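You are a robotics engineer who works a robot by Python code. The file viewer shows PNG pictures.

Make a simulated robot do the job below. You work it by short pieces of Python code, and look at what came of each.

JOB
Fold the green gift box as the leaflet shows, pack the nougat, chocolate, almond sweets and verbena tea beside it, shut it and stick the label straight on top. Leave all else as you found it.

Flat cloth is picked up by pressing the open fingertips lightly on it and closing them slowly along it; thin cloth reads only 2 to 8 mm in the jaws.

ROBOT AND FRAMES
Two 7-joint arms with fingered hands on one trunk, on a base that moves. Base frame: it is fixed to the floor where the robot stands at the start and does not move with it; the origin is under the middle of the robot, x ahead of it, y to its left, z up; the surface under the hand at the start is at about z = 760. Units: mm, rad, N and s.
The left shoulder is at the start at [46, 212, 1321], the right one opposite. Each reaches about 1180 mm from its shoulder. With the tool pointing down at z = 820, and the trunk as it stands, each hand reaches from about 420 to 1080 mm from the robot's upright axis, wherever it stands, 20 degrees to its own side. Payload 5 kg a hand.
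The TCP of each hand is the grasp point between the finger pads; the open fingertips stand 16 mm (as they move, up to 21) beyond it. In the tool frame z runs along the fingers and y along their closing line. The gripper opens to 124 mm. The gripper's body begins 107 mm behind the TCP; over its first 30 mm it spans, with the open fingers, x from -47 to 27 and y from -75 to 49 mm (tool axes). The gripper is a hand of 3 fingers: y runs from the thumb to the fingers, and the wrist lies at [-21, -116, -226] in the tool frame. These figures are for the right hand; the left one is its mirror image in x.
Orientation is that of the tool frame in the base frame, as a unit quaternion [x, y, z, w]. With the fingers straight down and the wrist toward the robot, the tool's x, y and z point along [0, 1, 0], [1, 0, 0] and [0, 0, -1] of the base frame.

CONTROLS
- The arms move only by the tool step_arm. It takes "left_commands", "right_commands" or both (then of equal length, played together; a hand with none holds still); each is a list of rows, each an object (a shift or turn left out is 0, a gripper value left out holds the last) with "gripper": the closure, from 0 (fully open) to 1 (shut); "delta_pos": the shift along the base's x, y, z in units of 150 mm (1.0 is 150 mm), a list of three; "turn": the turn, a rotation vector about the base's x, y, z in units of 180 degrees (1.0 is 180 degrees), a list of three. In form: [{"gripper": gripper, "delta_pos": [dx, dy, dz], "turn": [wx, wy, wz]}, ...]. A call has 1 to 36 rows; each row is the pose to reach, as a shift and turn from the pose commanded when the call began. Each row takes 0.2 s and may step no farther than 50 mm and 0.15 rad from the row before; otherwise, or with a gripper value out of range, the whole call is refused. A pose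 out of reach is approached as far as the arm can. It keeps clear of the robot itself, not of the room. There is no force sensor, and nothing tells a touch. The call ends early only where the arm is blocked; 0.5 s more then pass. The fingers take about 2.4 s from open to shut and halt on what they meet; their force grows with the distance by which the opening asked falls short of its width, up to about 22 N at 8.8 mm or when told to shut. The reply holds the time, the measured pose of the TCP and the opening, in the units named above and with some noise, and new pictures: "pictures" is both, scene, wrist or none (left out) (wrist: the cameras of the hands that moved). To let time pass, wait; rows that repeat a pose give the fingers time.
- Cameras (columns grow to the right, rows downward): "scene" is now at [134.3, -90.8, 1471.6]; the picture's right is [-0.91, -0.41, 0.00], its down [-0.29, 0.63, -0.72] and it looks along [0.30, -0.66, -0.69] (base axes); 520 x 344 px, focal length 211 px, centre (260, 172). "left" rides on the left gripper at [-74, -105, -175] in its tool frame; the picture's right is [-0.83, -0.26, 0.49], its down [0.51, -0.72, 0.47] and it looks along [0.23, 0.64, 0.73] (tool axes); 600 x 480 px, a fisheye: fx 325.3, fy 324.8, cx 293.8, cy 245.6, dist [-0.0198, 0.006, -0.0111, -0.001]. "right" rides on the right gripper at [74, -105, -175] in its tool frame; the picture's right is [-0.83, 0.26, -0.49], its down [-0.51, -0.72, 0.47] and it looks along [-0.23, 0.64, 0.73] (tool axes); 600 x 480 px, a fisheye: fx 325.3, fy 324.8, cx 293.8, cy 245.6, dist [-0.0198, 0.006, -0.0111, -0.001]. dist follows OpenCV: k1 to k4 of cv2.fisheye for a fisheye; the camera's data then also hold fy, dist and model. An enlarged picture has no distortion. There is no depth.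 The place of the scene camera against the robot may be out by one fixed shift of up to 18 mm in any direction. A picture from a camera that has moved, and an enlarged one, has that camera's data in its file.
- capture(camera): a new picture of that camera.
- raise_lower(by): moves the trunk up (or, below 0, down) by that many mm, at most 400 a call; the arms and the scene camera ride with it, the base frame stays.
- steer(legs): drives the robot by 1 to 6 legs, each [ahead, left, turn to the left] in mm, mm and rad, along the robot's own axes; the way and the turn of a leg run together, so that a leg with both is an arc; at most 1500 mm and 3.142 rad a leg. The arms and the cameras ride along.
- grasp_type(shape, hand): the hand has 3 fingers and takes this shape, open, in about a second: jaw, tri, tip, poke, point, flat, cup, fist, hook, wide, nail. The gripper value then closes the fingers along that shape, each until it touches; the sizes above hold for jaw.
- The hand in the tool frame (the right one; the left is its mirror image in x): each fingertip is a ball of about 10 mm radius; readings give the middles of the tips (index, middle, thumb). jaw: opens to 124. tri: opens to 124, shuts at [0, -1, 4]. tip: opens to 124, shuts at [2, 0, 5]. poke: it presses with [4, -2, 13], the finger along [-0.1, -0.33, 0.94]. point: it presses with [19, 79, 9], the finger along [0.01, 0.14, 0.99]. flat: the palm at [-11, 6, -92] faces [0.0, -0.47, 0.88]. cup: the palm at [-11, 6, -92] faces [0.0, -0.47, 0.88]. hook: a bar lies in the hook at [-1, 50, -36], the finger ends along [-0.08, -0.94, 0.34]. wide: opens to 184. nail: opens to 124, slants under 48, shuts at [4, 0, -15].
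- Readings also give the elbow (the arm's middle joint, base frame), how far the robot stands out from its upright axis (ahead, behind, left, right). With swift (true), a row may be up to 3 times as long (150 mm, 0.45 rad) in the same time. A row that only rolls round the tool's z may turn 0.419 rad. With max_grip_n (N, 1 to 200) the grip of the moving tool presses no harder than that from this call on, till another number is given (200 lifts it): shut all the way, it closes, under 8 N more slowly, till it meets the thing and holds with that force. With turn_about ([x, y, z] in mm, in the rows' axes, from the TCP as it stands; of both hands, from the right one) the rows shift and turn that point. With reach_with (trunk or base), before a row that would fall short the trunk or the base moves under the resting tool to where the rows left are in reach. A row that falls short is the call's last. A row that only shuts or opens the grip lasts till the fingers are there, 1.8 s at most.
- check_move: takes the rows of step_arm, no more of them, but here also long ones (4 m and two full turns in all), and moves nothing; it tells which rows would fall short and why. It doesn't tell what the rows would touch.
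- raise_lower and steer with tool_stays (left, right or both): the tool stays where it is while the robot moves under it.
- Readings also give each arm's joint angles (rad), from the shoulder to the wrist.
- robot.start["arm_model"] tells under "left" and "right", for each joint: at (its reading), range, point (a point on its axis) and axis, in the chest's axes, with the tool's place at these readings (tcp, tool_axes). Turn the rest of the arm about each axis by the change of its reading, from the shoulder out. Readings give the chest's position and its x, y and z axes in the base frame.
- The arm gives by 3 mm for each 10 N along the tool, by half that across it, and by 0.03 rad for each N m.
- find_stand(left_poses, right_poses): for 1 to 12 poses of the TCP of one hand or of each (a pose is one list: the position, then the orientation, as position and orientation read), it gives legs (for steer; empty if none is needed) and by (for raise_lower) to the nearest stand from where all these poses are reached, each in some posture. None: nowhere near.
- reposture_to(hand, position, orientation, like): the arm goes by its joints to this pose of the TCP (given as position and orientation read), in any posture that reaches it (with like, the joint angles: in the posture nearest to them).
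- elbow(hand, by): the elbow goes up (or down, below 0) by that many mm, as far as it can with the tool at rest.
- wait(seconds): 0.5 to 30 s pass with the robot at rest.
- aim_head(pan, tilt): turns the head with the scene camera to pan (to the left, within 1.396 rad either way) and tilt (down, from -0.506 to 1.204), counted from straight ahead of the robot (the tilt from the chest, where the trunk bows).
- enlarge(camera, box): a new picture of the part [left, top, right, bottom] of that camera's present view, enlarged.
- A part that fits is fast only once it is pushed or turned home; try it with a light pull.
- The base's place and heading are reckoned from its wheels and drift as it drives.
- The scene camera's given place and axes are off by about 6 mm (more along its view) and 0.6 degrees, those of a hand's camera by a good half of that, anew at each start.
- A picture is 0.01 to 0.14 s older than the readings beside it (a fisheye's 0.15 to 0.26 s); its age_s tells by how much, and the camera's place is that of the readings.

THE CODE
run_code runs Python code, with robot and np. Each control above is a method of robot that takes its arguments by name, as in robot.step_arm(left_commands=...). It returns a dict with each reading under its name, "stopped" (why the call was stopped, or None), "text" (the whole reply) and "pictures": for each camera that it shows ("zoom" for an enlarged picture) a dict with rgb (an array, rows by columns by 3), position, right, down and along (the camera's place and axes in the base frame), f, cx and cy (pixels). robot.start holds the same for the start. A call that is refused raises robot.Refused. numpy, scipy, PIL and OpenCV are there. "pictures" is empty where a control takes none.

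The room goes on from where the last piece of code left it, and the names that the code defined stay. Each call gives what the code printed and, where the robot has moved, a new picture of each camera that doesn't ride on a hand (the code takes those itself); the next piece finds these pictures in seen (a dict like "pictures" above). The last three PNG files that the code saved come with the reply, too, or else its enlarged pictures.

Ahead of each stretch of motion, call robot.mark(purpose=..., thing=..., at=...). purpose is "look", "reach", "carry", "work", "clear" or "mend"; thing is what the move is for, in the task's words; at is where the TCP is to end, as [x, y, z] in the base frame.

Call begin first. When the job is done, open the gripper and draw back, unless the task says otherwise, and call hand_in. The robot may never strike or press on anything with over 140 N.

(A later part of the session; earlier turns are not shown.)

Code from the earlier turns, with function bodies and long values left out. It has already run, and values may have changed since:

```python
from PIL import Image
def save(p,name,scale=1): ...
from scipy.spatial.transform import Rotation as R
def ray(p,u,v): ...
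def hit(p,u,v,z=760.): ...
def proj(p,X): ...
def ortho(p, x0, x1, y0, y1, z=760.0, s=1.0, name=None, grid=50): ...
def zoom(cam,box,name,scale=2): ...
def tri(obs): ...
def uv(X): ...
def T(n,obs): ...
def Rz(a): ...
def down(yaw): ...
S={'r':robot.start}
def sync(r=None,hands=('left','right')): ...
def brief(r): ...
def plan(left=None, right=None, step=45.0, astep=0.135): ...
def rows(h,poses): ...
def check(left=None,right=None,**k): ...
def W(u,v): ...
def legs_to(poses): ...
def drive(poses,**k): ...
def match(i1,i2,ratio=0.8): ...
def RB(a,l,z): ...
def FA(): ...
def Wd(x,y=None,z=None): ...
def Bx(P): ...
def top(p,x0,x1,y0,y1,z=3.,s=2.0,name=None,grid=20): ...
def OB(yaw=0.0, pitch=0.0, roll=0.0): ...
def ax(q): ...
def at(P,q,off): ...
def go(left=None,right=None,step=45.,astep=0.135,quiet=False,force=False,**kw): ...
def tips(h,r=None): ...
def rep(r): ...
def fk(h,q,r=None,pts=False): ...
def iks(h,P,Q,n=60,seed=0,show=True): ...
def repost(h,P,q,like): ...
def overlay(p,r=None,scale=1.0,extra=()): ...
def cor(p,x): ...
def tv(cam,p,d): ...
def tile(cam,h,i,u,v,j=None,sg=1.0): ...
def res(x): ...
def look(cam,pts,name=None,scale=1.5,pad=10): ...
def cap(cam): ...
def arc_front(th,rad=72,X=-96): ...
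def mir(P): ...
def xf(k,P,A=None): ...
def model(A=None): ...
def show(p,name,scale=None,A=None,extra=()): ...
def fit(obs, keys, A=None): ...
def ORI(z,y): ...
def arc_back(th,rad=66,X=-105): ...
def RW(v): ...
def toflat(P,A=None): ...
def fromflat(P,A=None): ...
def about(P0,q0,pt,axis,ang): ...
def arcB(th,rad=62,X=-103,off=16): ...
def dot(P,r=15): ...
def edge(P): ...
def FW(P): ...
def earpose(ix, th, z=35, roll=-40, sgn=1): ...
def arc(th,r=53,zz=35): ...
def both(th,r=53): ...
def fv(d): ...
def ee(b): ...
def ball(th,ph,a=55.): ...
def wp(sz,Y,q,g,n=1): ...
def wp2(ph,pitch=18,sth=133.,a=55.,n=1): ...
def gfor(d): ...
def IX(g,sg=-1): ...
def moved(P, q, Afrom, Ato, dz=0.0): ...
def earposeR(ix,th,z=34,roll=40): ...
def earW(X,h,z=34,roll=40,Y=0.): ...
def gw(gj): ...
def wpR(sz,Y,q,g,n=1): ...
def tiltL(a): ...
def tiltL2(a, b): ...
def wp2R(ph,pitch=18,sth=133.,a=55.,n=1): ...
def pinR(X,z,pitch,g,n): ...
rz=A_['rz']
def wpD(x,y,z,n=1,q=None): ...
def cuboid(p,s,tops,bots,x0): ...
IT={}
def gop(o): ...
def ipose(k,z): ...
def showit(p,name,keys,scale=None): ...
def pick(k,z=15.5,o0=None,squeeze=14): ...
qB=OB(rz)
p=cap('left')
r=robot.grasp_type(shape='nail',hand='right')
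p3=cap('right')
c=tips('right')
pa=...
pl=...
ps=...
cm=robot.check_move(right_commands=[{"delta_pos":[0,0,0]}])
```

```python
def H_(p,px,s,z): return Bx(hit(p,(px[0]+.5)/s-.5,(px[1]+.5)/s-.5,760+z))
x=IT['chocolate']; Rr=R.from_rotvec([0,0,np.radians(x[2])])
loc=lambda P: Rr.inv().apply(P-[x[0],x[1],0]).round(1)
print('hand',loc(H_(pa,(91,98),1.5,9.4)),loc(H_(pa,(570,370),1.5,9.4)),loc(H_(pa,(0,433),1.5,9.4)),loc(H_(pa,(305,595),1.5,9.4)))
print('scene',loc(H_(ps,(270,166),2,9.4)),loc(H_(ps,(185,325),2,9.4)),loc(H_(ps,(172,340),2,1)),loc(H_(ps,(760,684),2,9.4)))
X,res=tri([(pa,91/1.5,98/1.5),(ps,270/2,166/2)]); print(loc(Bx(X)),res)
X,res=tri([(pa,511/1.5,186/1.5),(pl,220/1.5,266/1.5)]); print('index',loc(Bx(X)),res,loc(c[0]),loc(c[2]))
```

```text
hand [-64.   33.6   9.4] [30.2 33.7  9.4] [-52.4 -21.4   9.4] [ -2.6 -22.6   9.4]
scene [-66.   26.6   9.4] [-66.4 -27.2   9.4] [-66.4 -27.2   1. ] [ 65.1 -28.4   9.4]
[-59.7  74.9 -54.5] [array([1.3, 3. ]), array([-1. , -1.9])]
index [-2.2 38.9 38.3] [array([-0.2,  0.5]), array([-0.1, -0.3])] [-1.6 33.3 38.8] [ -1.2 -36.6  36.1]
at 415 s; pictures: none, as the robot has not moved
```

```python
qC=OB(x[2],-1.5); cC=np.array([x[0],x[1],0])+Rr.apply([0,1.5,0])
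def cp(z,g,n): return (Wd(cC+[0,0,z]),qC,g,n)
go(right=[cp(26,0.28,3),cp(15,0.28,2),cp(8.5,0.28,2)],quiet=True); print(S['r']['right_fingertips'],S['r']['right_opening'],tips('right').round(1).tolist(),Bx(np.array(S['r']['right_position'])))
go(right=[cp(8.5,0.7,1),cp(8.5,0.7,4)],max_grip_n=7); print(S['r']['right_fingertips'])
pl=look('left',[cC+[x_,y,z] for x_ in(-50,50) for y in (-50,50) for z in(0,40)],pad=2); show(pl,'c.png')
```

```text
[[-0.4, 52.2, 5.2], [-12.8, -4.2, -57.2], [-0.1, -55.0, 3.7]] 86.4 [[461.5, -124.9, 10.1], [436.4, -176.0, 73.2], [393.8, -207.9, 13.1]] [ 428.39018957 -165.12225871   16.        ]
t 418.8
 left: tcp [-304.0, 107.4, 174.3] err [0.2, -0.7, 0.6] aerr 0.2 open 68.7 tips [[-283.3, 146.5, 176.6], [-299.5, 151.4, 159.2], [-314.0, 63.3, 170.8]] elb [-569.0, -391.0, 365.0] j [0.78, 0.83, -0.71, 1.29, 1.86, -0.93, -0.12]
 right: tcp [429.1, -164.2, 11.9] err [-0.1, 1.0, 3.4] aerr 0.3 open 36.7 tips [[444.5, -139.1, 25.9], [437.4, -174.3, 69.2], [409.3, -184.1, 28.2]] elb [641.0, -548.0, 453.0] j [0.36, 1.26, -0.98, 2.04, 0.23, -1.17, 1.79]
[[3.8, 28.8, -14.8], [-12.8, -4.2, -57.2], [2.8, -28.4, -15.5]]
at 419 s; pictures: scene, c.png
```

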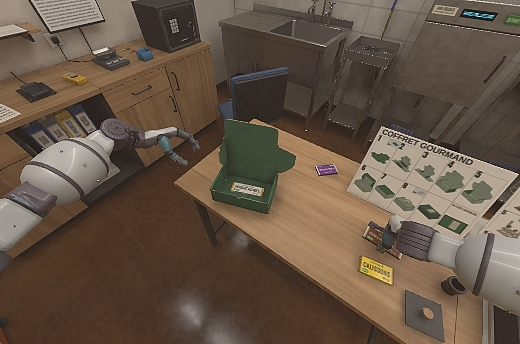

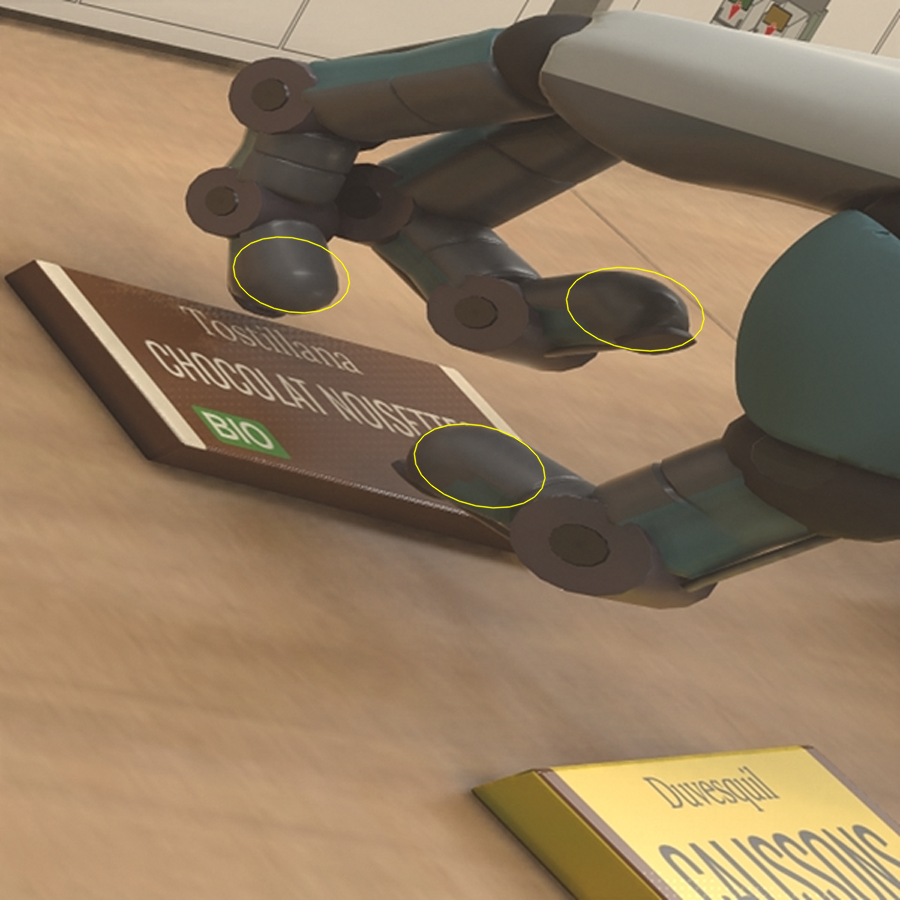

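```python
robot.mark(purpose="mend",thing="chocolate",at=Wd(cC+[0,0,15]).tolist())
qC=OB(x[2],0)
go(right=[cp(34,0.6,2)],quiet=True)
r=robot.grasp_type(shape='jaw',hand='right'); S['r']=r
def gop(o): return float(np.clip(1-o/124.,0,1))
go(right=[cp(30,gop(80),3),cp(20,gop(70),2),cp(12,gop(66),2),cp(11.5,gop(66),1)],quiet=True); print(S['r']['right_fingertips'],S['r']['right_opening'],tips('right').round(1).tolist(),Bx(np.array(S['r']['right_position'])))
pl=look('left',[cC+[x_,y,z] for x_ in(-50,50) for y in (-50,50) for z in(0,40)],pad=2); show(pl,'b.png')
go(right=[cp(11.5,gop(42),1),cp(11.5,gop(42),4)],max_grip_n=6); print(S['r']['right_fingertips'])
pl=look('left',[cC+[x_,y,z] for x_ in(-50,50) for y in (-50,50) for z in(0,40)],pad=2); show(pl,'c.png')
```

```text
[[8.5, 43.7, 5.4], [-15.9, 42.8, 5.5], [-0.3, -42.7, 4.8]] 66.3 [[450.1, -125.6, 10.2], [468.5, -141.6, 10.1], [402.5, -198.3, 10.6]] [ 429.16859725 -164.9123028    15.5       ]
t 423.8
 left: tcp [-304.2, 107.0, 174.0] err [0.0, -1.0, 0.3] aerr 0.2 open 68.7 tips [[-283.5, 146.2, 176.3], [-299.7, 151.0, 158.9], [-314.2, 63.0, 170.5]] elb [-569.0, -391.0, 365.0] j [0.78, 0.83, -0.71, 1.29, 1.86, -0.93, -0.12]
 right: tcp [428.8, -165.0, 15.4] err [-0.4, 0.1, 3.9] aerr 0.2 open 52.4 tips [[445.3, -131.8, 9.8], [463.2, -146.8, 10.9], [405.9, -193.4, 12.1]] elb [641.0, -551.0, 451.0] j [0.35, 1.26, -0.97, 2.05, 0.19, -1.19, 1.81]
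[[8.1, 36.2, 5.7], [-15.3, 35.8, 4.6], [0.0, -36.5, 3.2]]
at 424 s; pictures: scene, b.png, c.png
```

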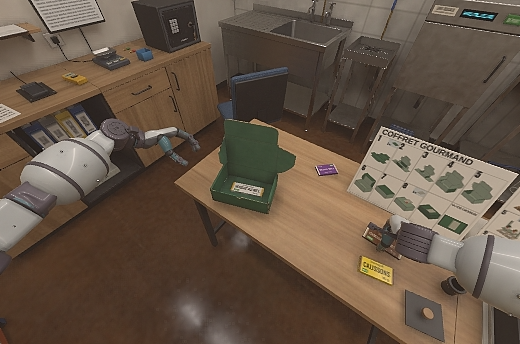

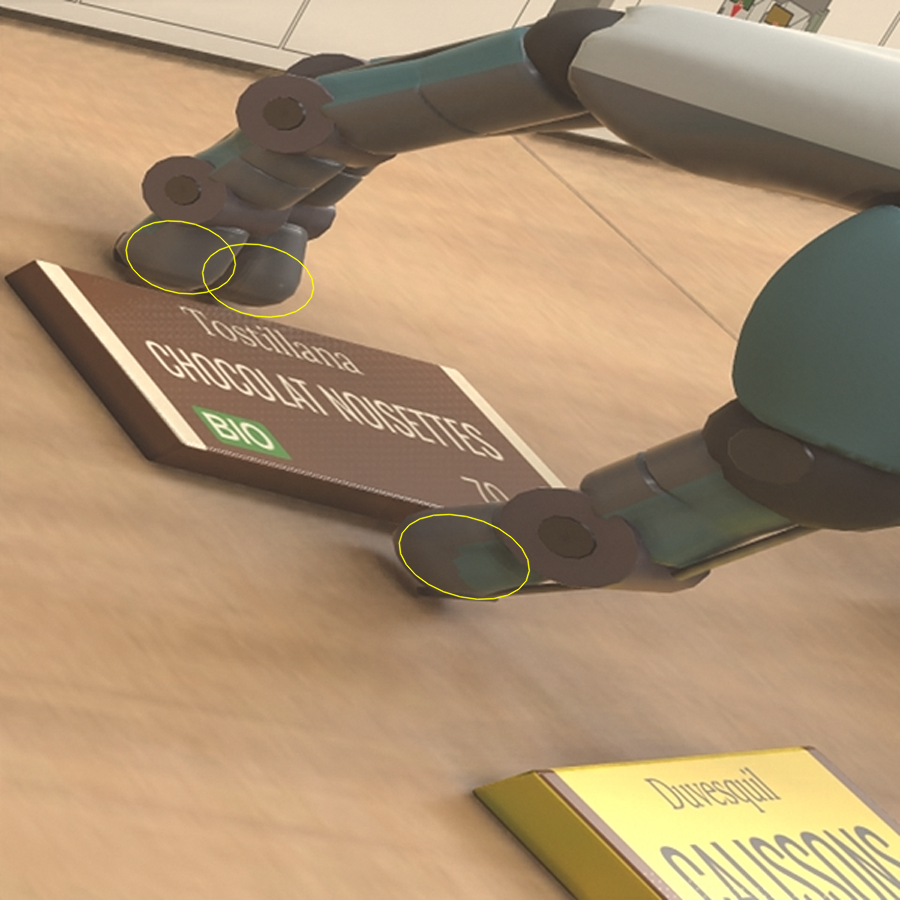

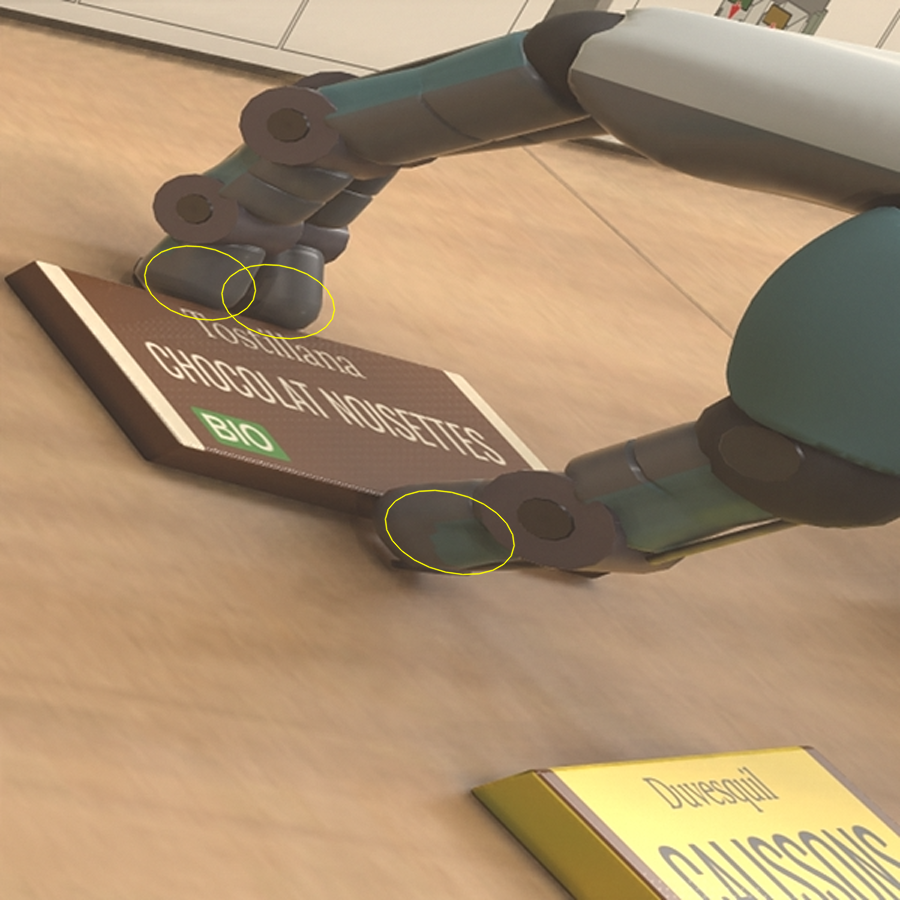

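```python
robot.mark(purpose="carry",thing="chocolate",at=FW([0,3,29]).tolist())
go(right=[cp(28,None,2),(Wd([370,-145,36]),OB(-34),None,2),(FW([265,-55,42]),OB(rz-3),None,5)]); print(S['r']['right_fingertips'])
p3=cap('right'); show(p3,'a.png')
```

```text
t 426.3
 left: tcp [-304.2, 108.6, 174.8] err [0.0, 0.5, 1.1] aerr 0.2 open 68.7 tips [[-283.5, 147.7, 177.1], [-299.7, 152.6, 159.7], [-314.2, 64.5, 171.3]] elb [-568.0, -393.0, 366.0] j [0.78, 0.84, -0.71, 1.3, 1.86, -0.93, -0.12]
 right: tcp [151.9, -74.0, 45.9] err [-1.0, -1.0, 3.9] aerr 0.3 open 42.6 tips [[154.5, -43.0, 40.4], [175.3, -50.8, 40.4], [142.6, -103.2, 43.2]] elb [510.0, -422.0, 308.0] j [0.62, 0.78, -1.09, 2.02, 0.15, -1.46, 1.45]
[[7.8, 30.2, 5.4], [-14.4, 29.7, 5.4], [-0.8, -30.6, 2.8]]
at 426 s; pictures: scene, a.png
```

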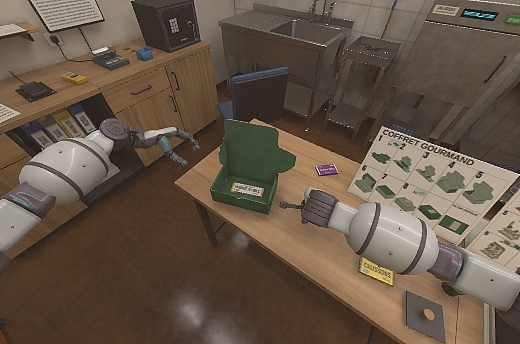

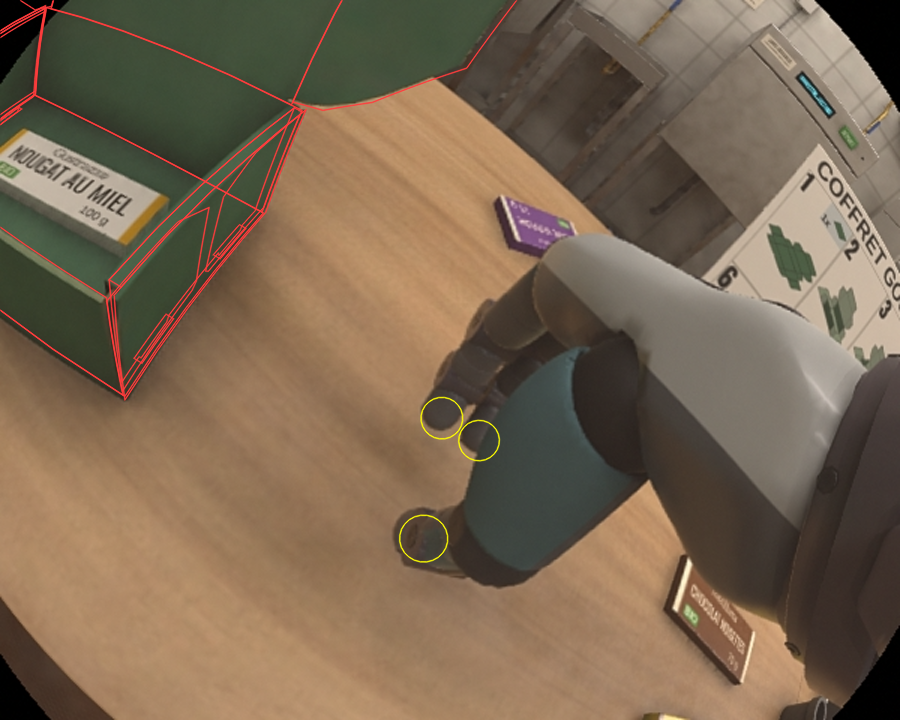

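```python
ps=look('scene',[cC+[x_,y,0] for x_ in(-75,75) for y in (-70,70)],pad=1); Image.fromarray(ps['rgb']).resize((1040,688)).save('a.png')
pr=look('right',[cC+[x_,y,0] for x_ in(-70,70) for y in (-60,60)],pad=1); Image.fromarray(pr['rgb']).resize((900,900)).save('b.png')
```

```text
at 426 s; pictures: a.png, b.png
```

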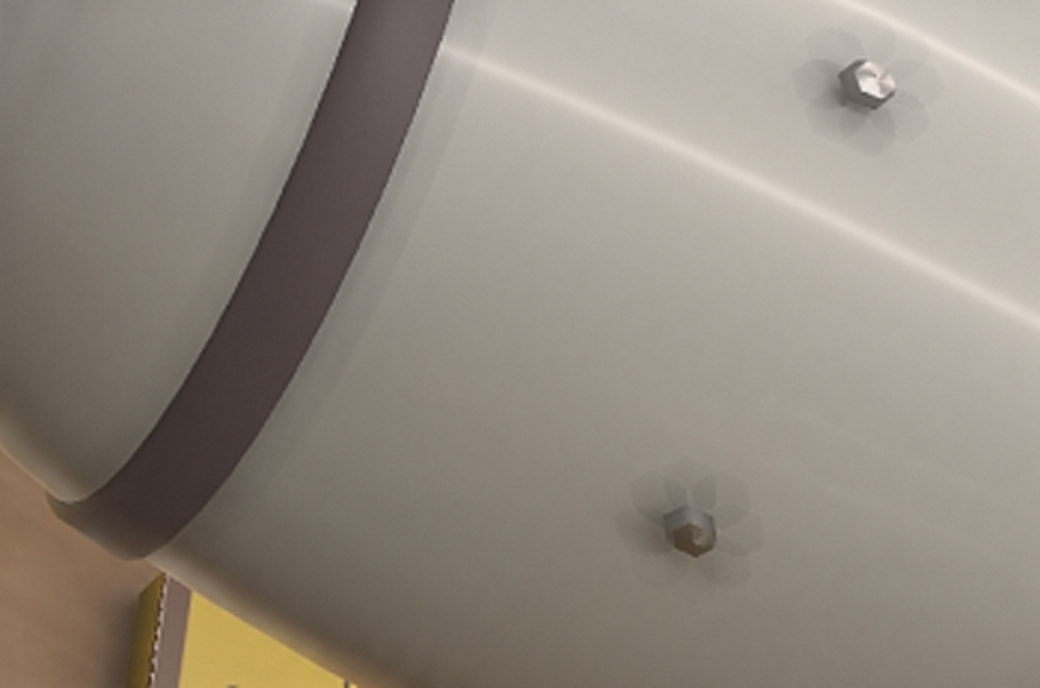

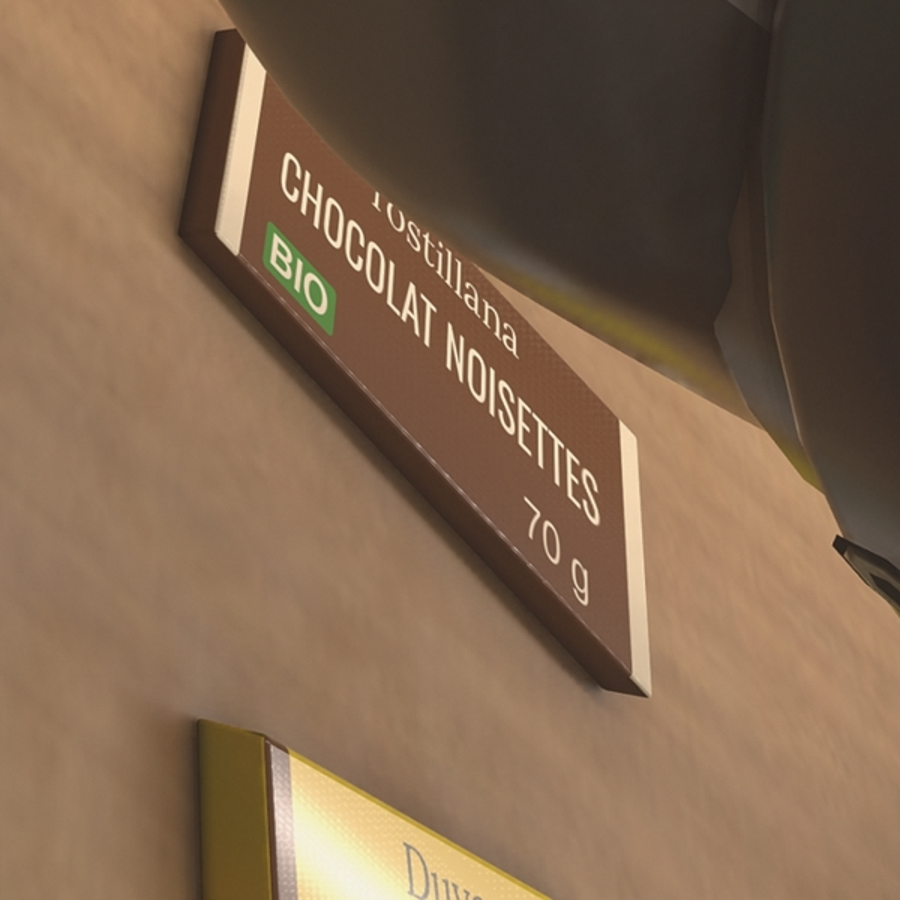

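```python
o=cuboid(pr,1.5,{(-1,-1):(215,234),(1,-1):(651,697),(1,1):(636,435)},{(-1,-1):(178,234),(1,-1):(606,690),(-1,1):(216,31)},IT['chocolate'])
print(IT['chocolate'].round(1))
# bench edge from the scene camera
pz=look('scene',[[x_,y,0] for x_ in(-50,300) for y in(-400,-120)],pad=0); top(pz,-60,320,-420,-100,z=1,s=2.6,name='a.png',grid=20)
```

```text
[ 430.4 -164.8  -39.6  134.7   55.3    8.6] 1.0
[ 428.2 -166.3  -38.8  132.4   53.8    8.4]
at 426 s; pictures: a.png
```

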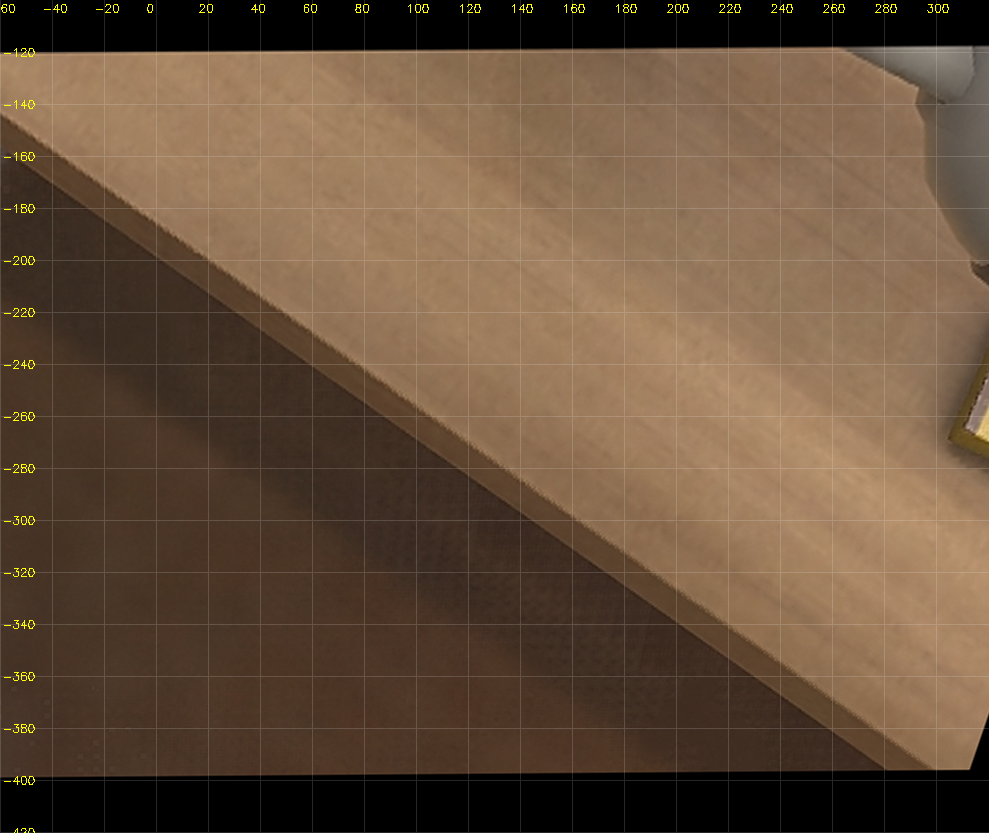

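```python
IT['chocolate'][:3]=[429,-165.7,-39.3]; x=IT['chocolate']
def edge(P): return .575*P[0]+.818*(P[1]+185)
def barp(c,psi,s,z,g=None,n=1): return (Wd([c[0]+s*np.cos(np.radians(psi)),c[1]+s*np.sin(np.radians(psi)),z]),OB(psi),g,n)
Cf=np.array([110.,-244.5]); print(edge(Cf))
drag=[barp((335,-135),-30,8,12.5,None,4),barp((240,-130),-5,8,12.5,None,4),barp((165,-165),28,8,12.5,None,5),barp((128,-215),52,8,12.5,None,4),barp(Cf,60,8,12.5,None,3)]
ap=[(Wd([330,-125,52]),OB(-32),gop(70)),barp(x,x[2],8,34,gop(68),3),barp(x,x[2],8,20,gop(68),1),barp(x,x[2],8,12,gop(68),2)]
check(right=ap+drag+[barp(Cf,60,-36,6),barp(Cf,60,-36,60),(FW([120,-130,120]),OB(rz+10),None)])
robot.mark(purpose="mend",thing="chocolate",at=drag[-1][0].tolist())
go(right=ap+[(None,None,gop(40),1),(None,None,None,3)],max_grip_n=12,quiet=True); print(S['r']['right_opening'],S['r']['right_fingertips'])
go(right=drag[:3]); print(S['r']['right_fingertips'])
IT['c2']=np.array([165,-165,28,132.4,53.8,8.5])
p3=cap('right'); showit(p3,'a.png',['c2'])
ps=look('scene',[[x_,y,0] for x_ in(30,280) for y in(-300,-80)],pad=0); showit(ps,'b.png',['c2'],scale=2)
```

```text
14.578999999999994
every row is in reach
right fingertips at the last pose, as now bent (base frame): [[659.0, -939.0, 878.0], [656.0, -916.0, 878.0], [718.0, -922.0, 880.0]]
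51.7 [[7.6, 34.9, 4.7], [-15.4, 34.6, 3.9], [0.2, -36.5, 3.6]]
t 433.2
 left: tcp [-303.8, 109.1, 175.3] err [0.5, 1.0, 1.6] aerr 0.2 open 68.7 tips [[-283.1, 148.2, 177.6], [-299.3, 153.1, 160.2], [-313.8, 65.0, 171.8]] elb [-564.0, -388.0, 364.0] j [0.78, 0.84, -0.71, 1.3, 1.86, -0.93, -0.12]
 right: tcp [171.1, -162.0, 16.4] err [-0.9, -0.7, 3.9] aerr 0.2 open 50.5 tips [[148.1, -134.7, 11.6], [169.1, -123.5, 11.1], [188.1, -194.3, 12.9]] elb [598.0, -473.0, 396.0] j [0.63, 1.06, -1.26, 2.1, 0.32, -0.78, 0.86]
[[7.6, 34.9, 4.7], [-16.2, 34.9, 5.2], [0.2, -36.5, 3.6]]
at 433 s; pictures: scene, a.png, b.png
```

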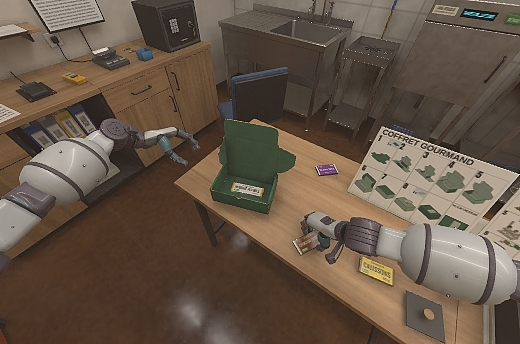

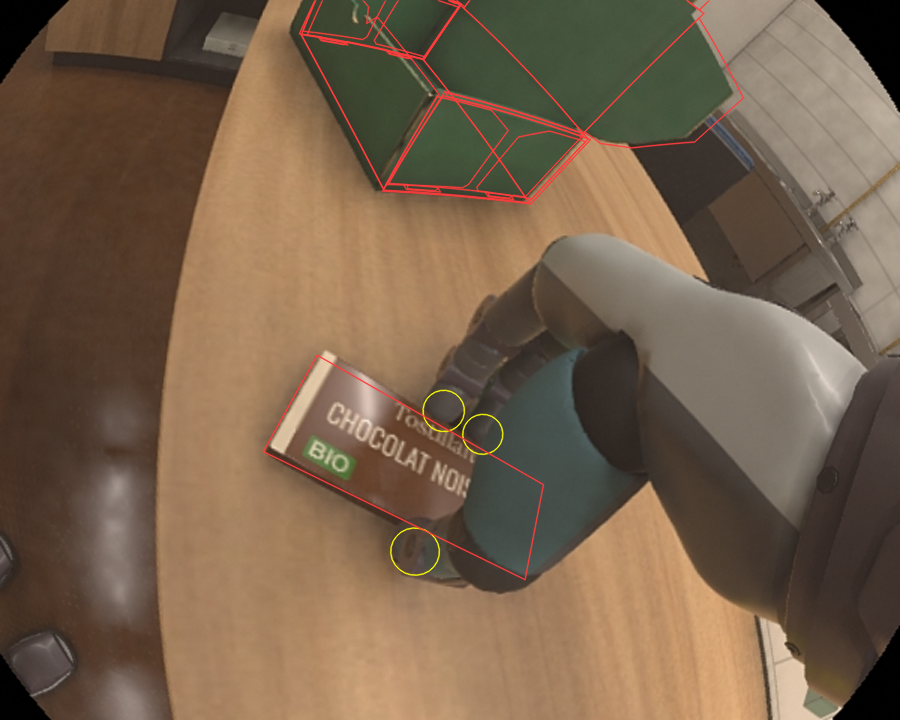

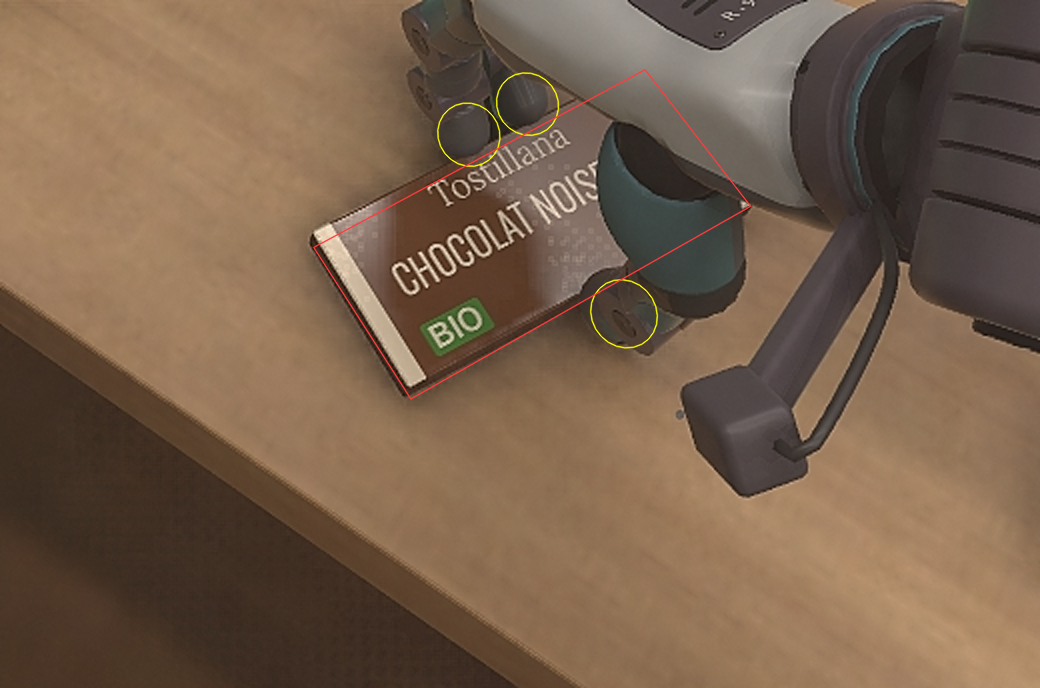

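```python
go(right=drag[3:]); print(S['r']['right_fingertips'])
IT['c2']=np.array([*Cf,60,132.4,53.8,8.5])
p3=cap('right'); showit(p3,'a.png',['c2'])
ps=look('scene',[[x_,y,0] for x_ in(10,220) for y in(-340,-150)],pad=0); showit(ps,'b.png',['c2'],scale=2)
top(ps,20,220,-340,-160,z=5,s=4.5,name='c.png',grid=20)
```

```text
t 435.1
 left: tcp [-303.5, 109.1, 175.5] err [0.7, 1.1, 1.8] aerr 0.2 open 68.7 tips [[-282.8, 148.3, 177.8], [-299.1, 153.1, 160.4], [-313.5, 65.1, 172.0]] elb [-567.0, -391.0, 368.0] j [0.78, 0.84, -0.71, 1.3, 1.86, -0.93, -0.12]
 right: tcp [114.3, -237.0, 16.0] err [0.3, 0.6, 3.5] aerr 0.4 open 50.5 tips [[80.4, -226.4, 11.1], [92.2, -205.3, 11.9], [145.7, -255.6, 12.5]] elb [600.0, -443.0, 413.0] j [0.79, 1.07, -1.5, 2.14, 0.61, -0.6, 0.28]
[[7.9, 34.7, 4.8], [-16.2, 35.1, 4.0], [0.2, -36.5, 3.6]]
at 435 s; pictures: scene, a.png, b.png, c.png
```

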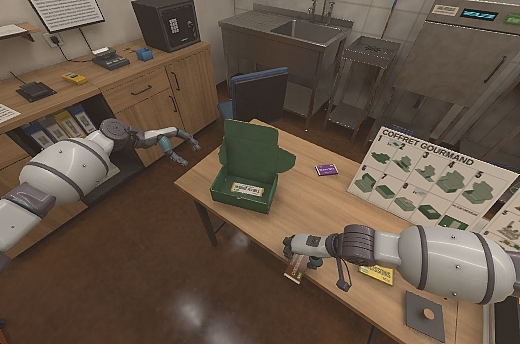

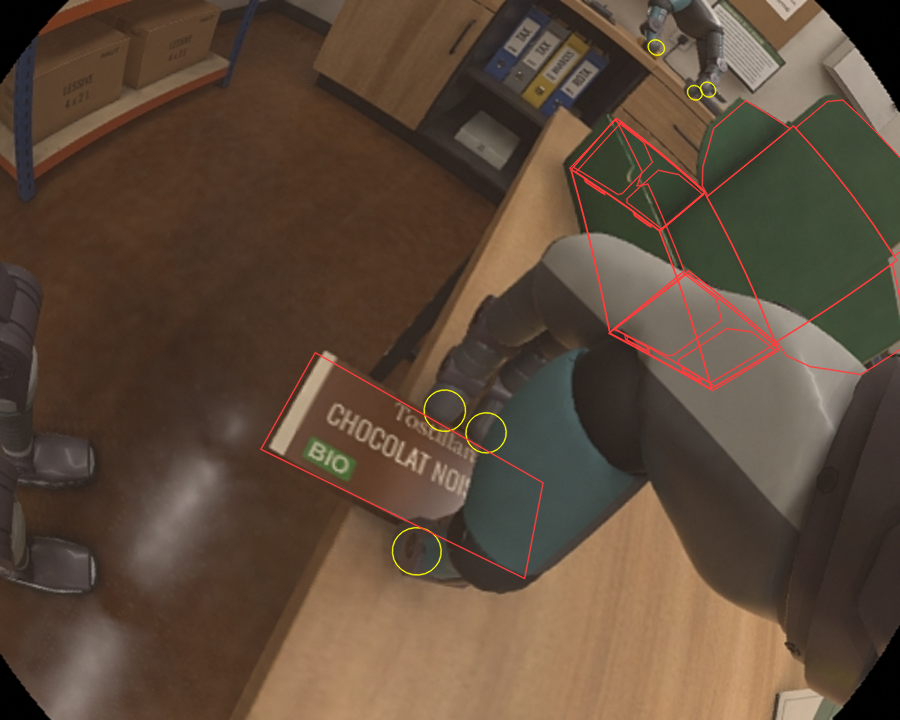

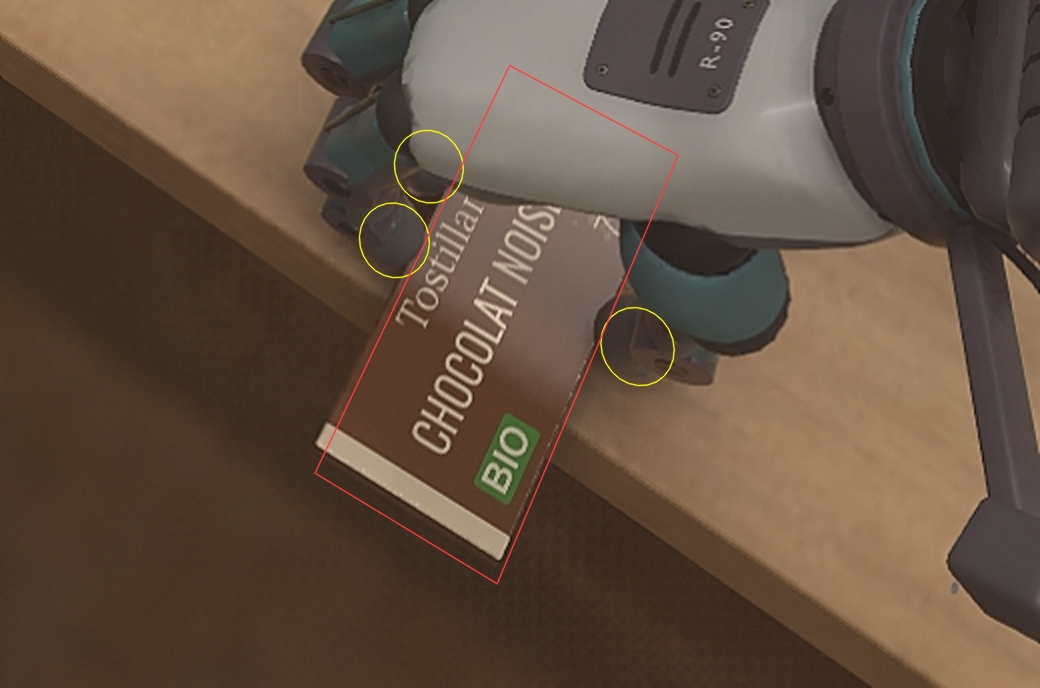

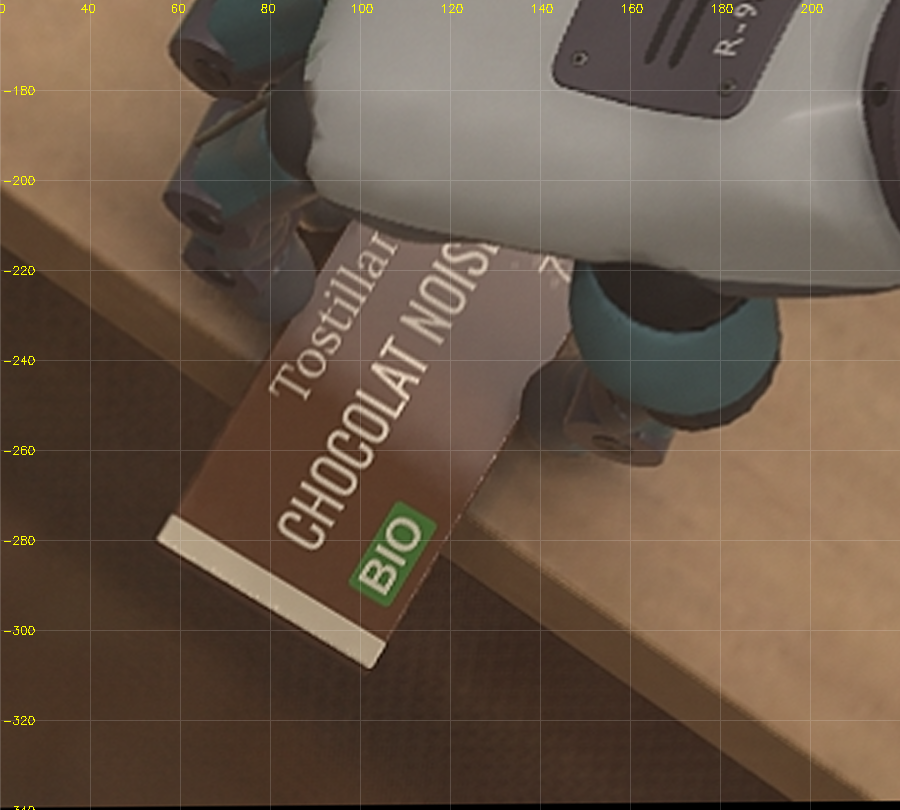

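```python
C2=np.array([109.3,-242.3])
go(right=[barp(Cf,60,4,12,None,1),barp(Cf,60,4,12,gop(68),2),barp(C2,60,-38,12,gop(68),3),barp(C2,60,-38,5,gop(68),2)],quiet=True)
ps=look('scene',[[x_,y,0] for x_ in(10,220) for y in(-340,-150)],pad=0); IT['c2'][:2]=C2; showit(ps,'b.png',['c2'],scale=2); print(tips('right').round(1),[round(edge(t)) for t in tips('right')])
p3=cap('right'); showit(p3,'a.png',['c2'])
```

```text
[[  48.8 -261.3    0.3]
 [  61.2 -240.     0.4]
 [ 128.5 -298.3    1.3]] [-34, -10, -19]
at 438 s; pictures: scene, b.png, a.png
```

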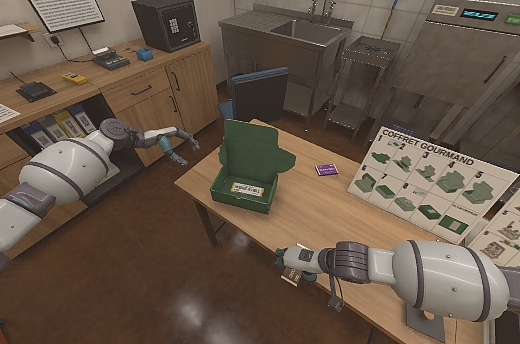

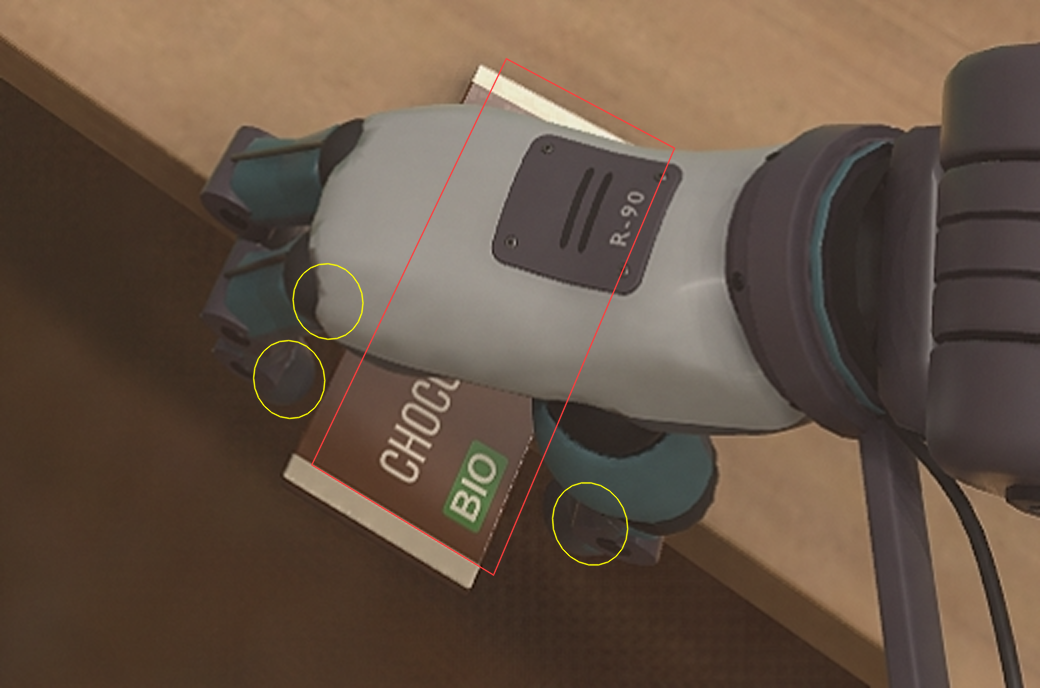

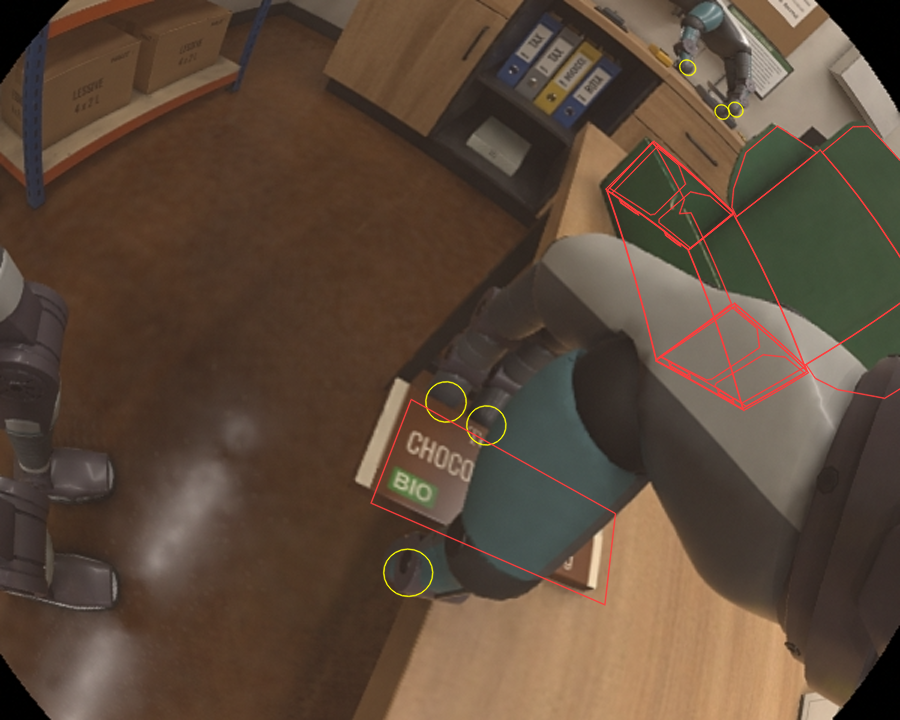

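```python
C3=C2+6*np.array([-np.sin(np.radians(60)),np.cos(np.radians(60))])
go(right=[barp(C3,60,-39,7,gop(66),1),(None,None,gop(40),1),(None,None,None,3)],max_grip_n=12,quiet=True); print(S['r']['right_opening'],tips('right').round(1))
robot.mark(purpose="carry",thing="chocolate",at=FW([-35,3,24]).tolist())
go(right=[barp(C3,60,-39,22,None,2),barp(C3+[15,45],52,-39,40,None,2)]); print(S['r']['right_fingertips'])
p3=cap('right'); show(p3,'a.png'); c=Bx(np.array(S['r']['right_position']))
pl=look('left',[c+[x_,y,z] for x_ in(-50,90) for y in (-50,100) for z in(-30,30)],pad=2); show(pl,'c.png')
ps=look('scene',[c+[x_,y,0] for x_ in(-70,110) for y in(-70,110)],pad=0); show(ps,'b.png',scale=2)
```

```text
51.8 [[  49.3 -263.4    2.9]
 [  61.5 -242.6    2.6]
 [ 114.8 -292.6    5.4]]
t 441.0
 left: tcp [-304.2, 107.9, 175.2] err [0.1, -0.1, 1.5] aerr 0.2 open 68.7 tips [[-283.5, 147.1, 177.5], [-299.7, 152.0, 160.1], [-314.2, 63.9, 171.7]] elb [-565.0, -392.0, 367.0] j [0.78, 0.84, -0.71, 1.3, 1.86, -0.93, -0.12]
 right: tcp [95.8, -225.7, 39.9] err [0.7, -0.6, -0.1] aerr 0.2 open 51.8 tips [[62.8, -210.3, 34.9], [77.7, -191.3, 34.7], [123.8, -248.0, 37.3]] elb [587.0, -445.0, 394.0] j [0.75, 1.04, -1.41, 2.2, 0.49, -0.73, 0.48]
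[[8.2, 35.4, 4.9], [-15.9, 35.4, 5.1], [0.3, -35.9, 2.7]]
at 441 s; pictures: scene, a.png, c.png, b.png
```

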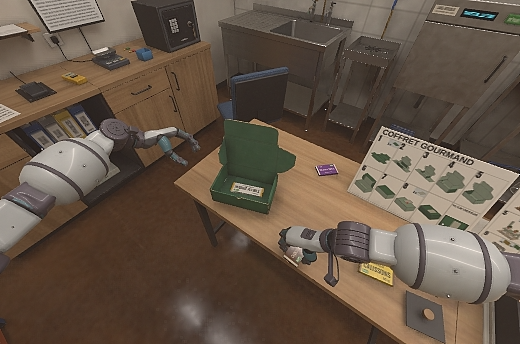

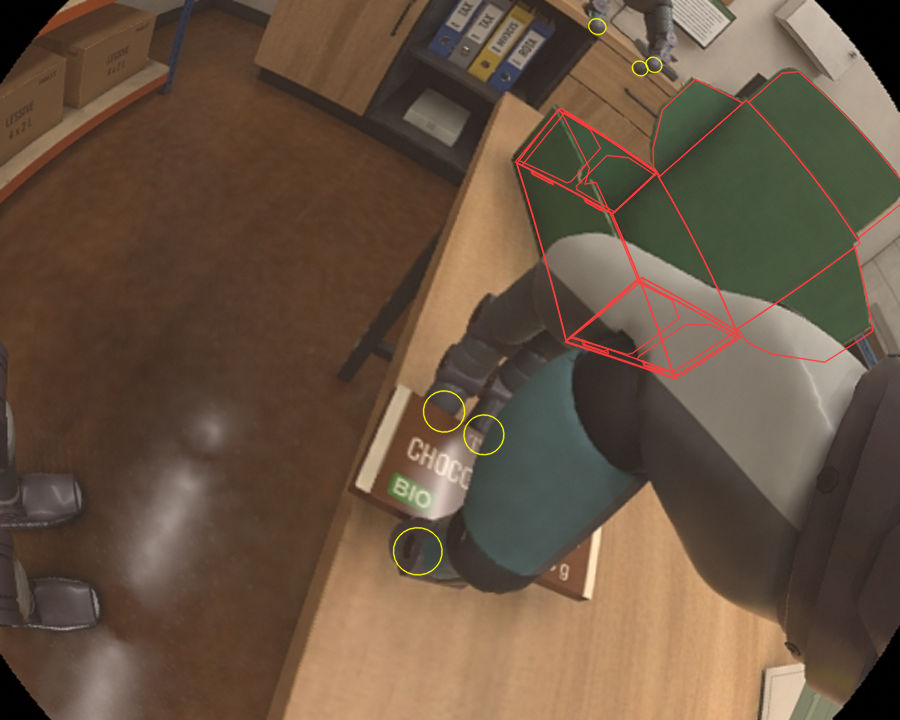

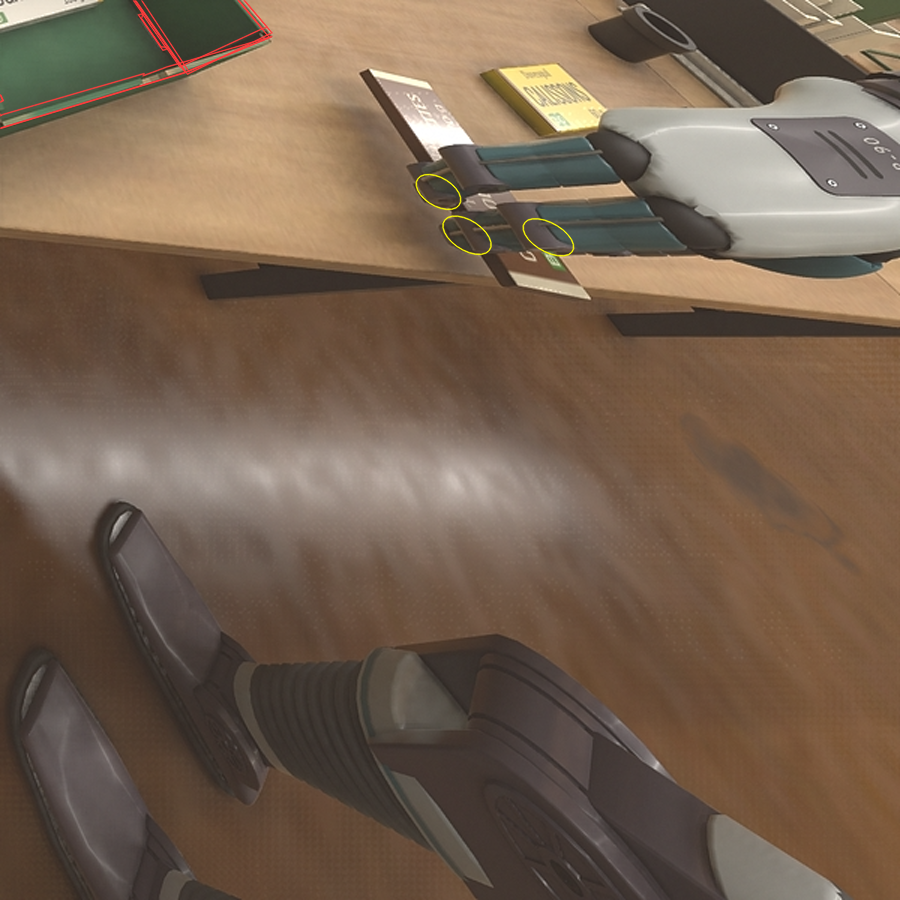

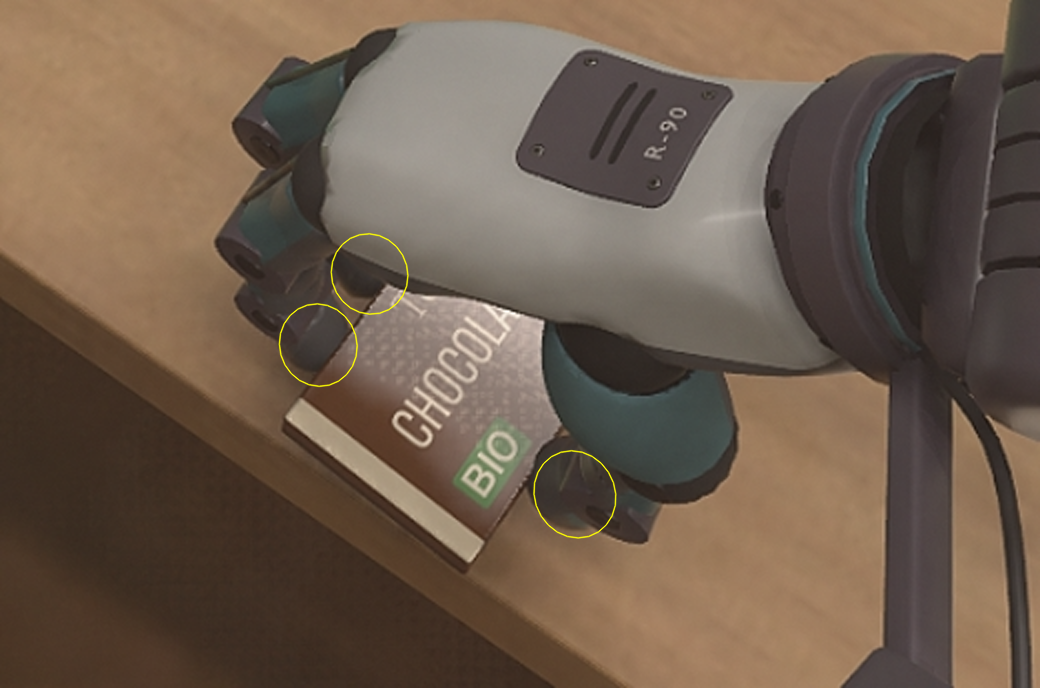

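```python
go(right=[(Wd([85,-170,100]),OB(28),None),(FW([70,-70,115]),OB(rz+10),None),(FW([-15,-8,112]),qB,None),(FW([-32,1,95]),qB,None),(FW([-33,2,55]),qB,None,2),(FW([-33,2,33]),qB,None,2)],step=40,astep=0.12)
print(toflat(Bx(np.array(S['r']['right_position']))))
p3=cap('right'); show(p3,'a.png')
pa=look('left',[fromflat([x_,y,z]) for x_ in(-75,75) for y in(-50,70) for z in (0,90)],pad=3); Image.fromarray(pa['rgb']).resize((900,900)).save('b.png')
```

```text
t 444.7
 left: tcp [-304.0, 107.7, 175.6] err [0.2, -0.4, 1.9] aerr 0.2 open 68.7 tips [[-283.3, 146.9, 177.9], [-299.5, 151.7, 160.5], [-314.0, 63.6, 172.1]] elb [-565.0, -392.0, 367.0] j [0.78, 0.84, -0.71, 1.3, 1.86, -0.93, -0.12]
 right: tcp [-117.9, 65.2, 34.2] err [-0.5, 0.6, 1.2] aerr 0.3 open 51.7 tips [[-115.8, 101.5, 29.3], [-92.6, 94.7, 29.1], [-128.4, 30.9, 31.5]] elb [248.0, -284.0, 270.0] j [0.85, 0.18, -1.17, 1.44, 0.09, -1.48, 1.38]
[-33.63577192   2.39815314  34.2       ]
at 445 s; pictures: scene, a.png, b.png
```

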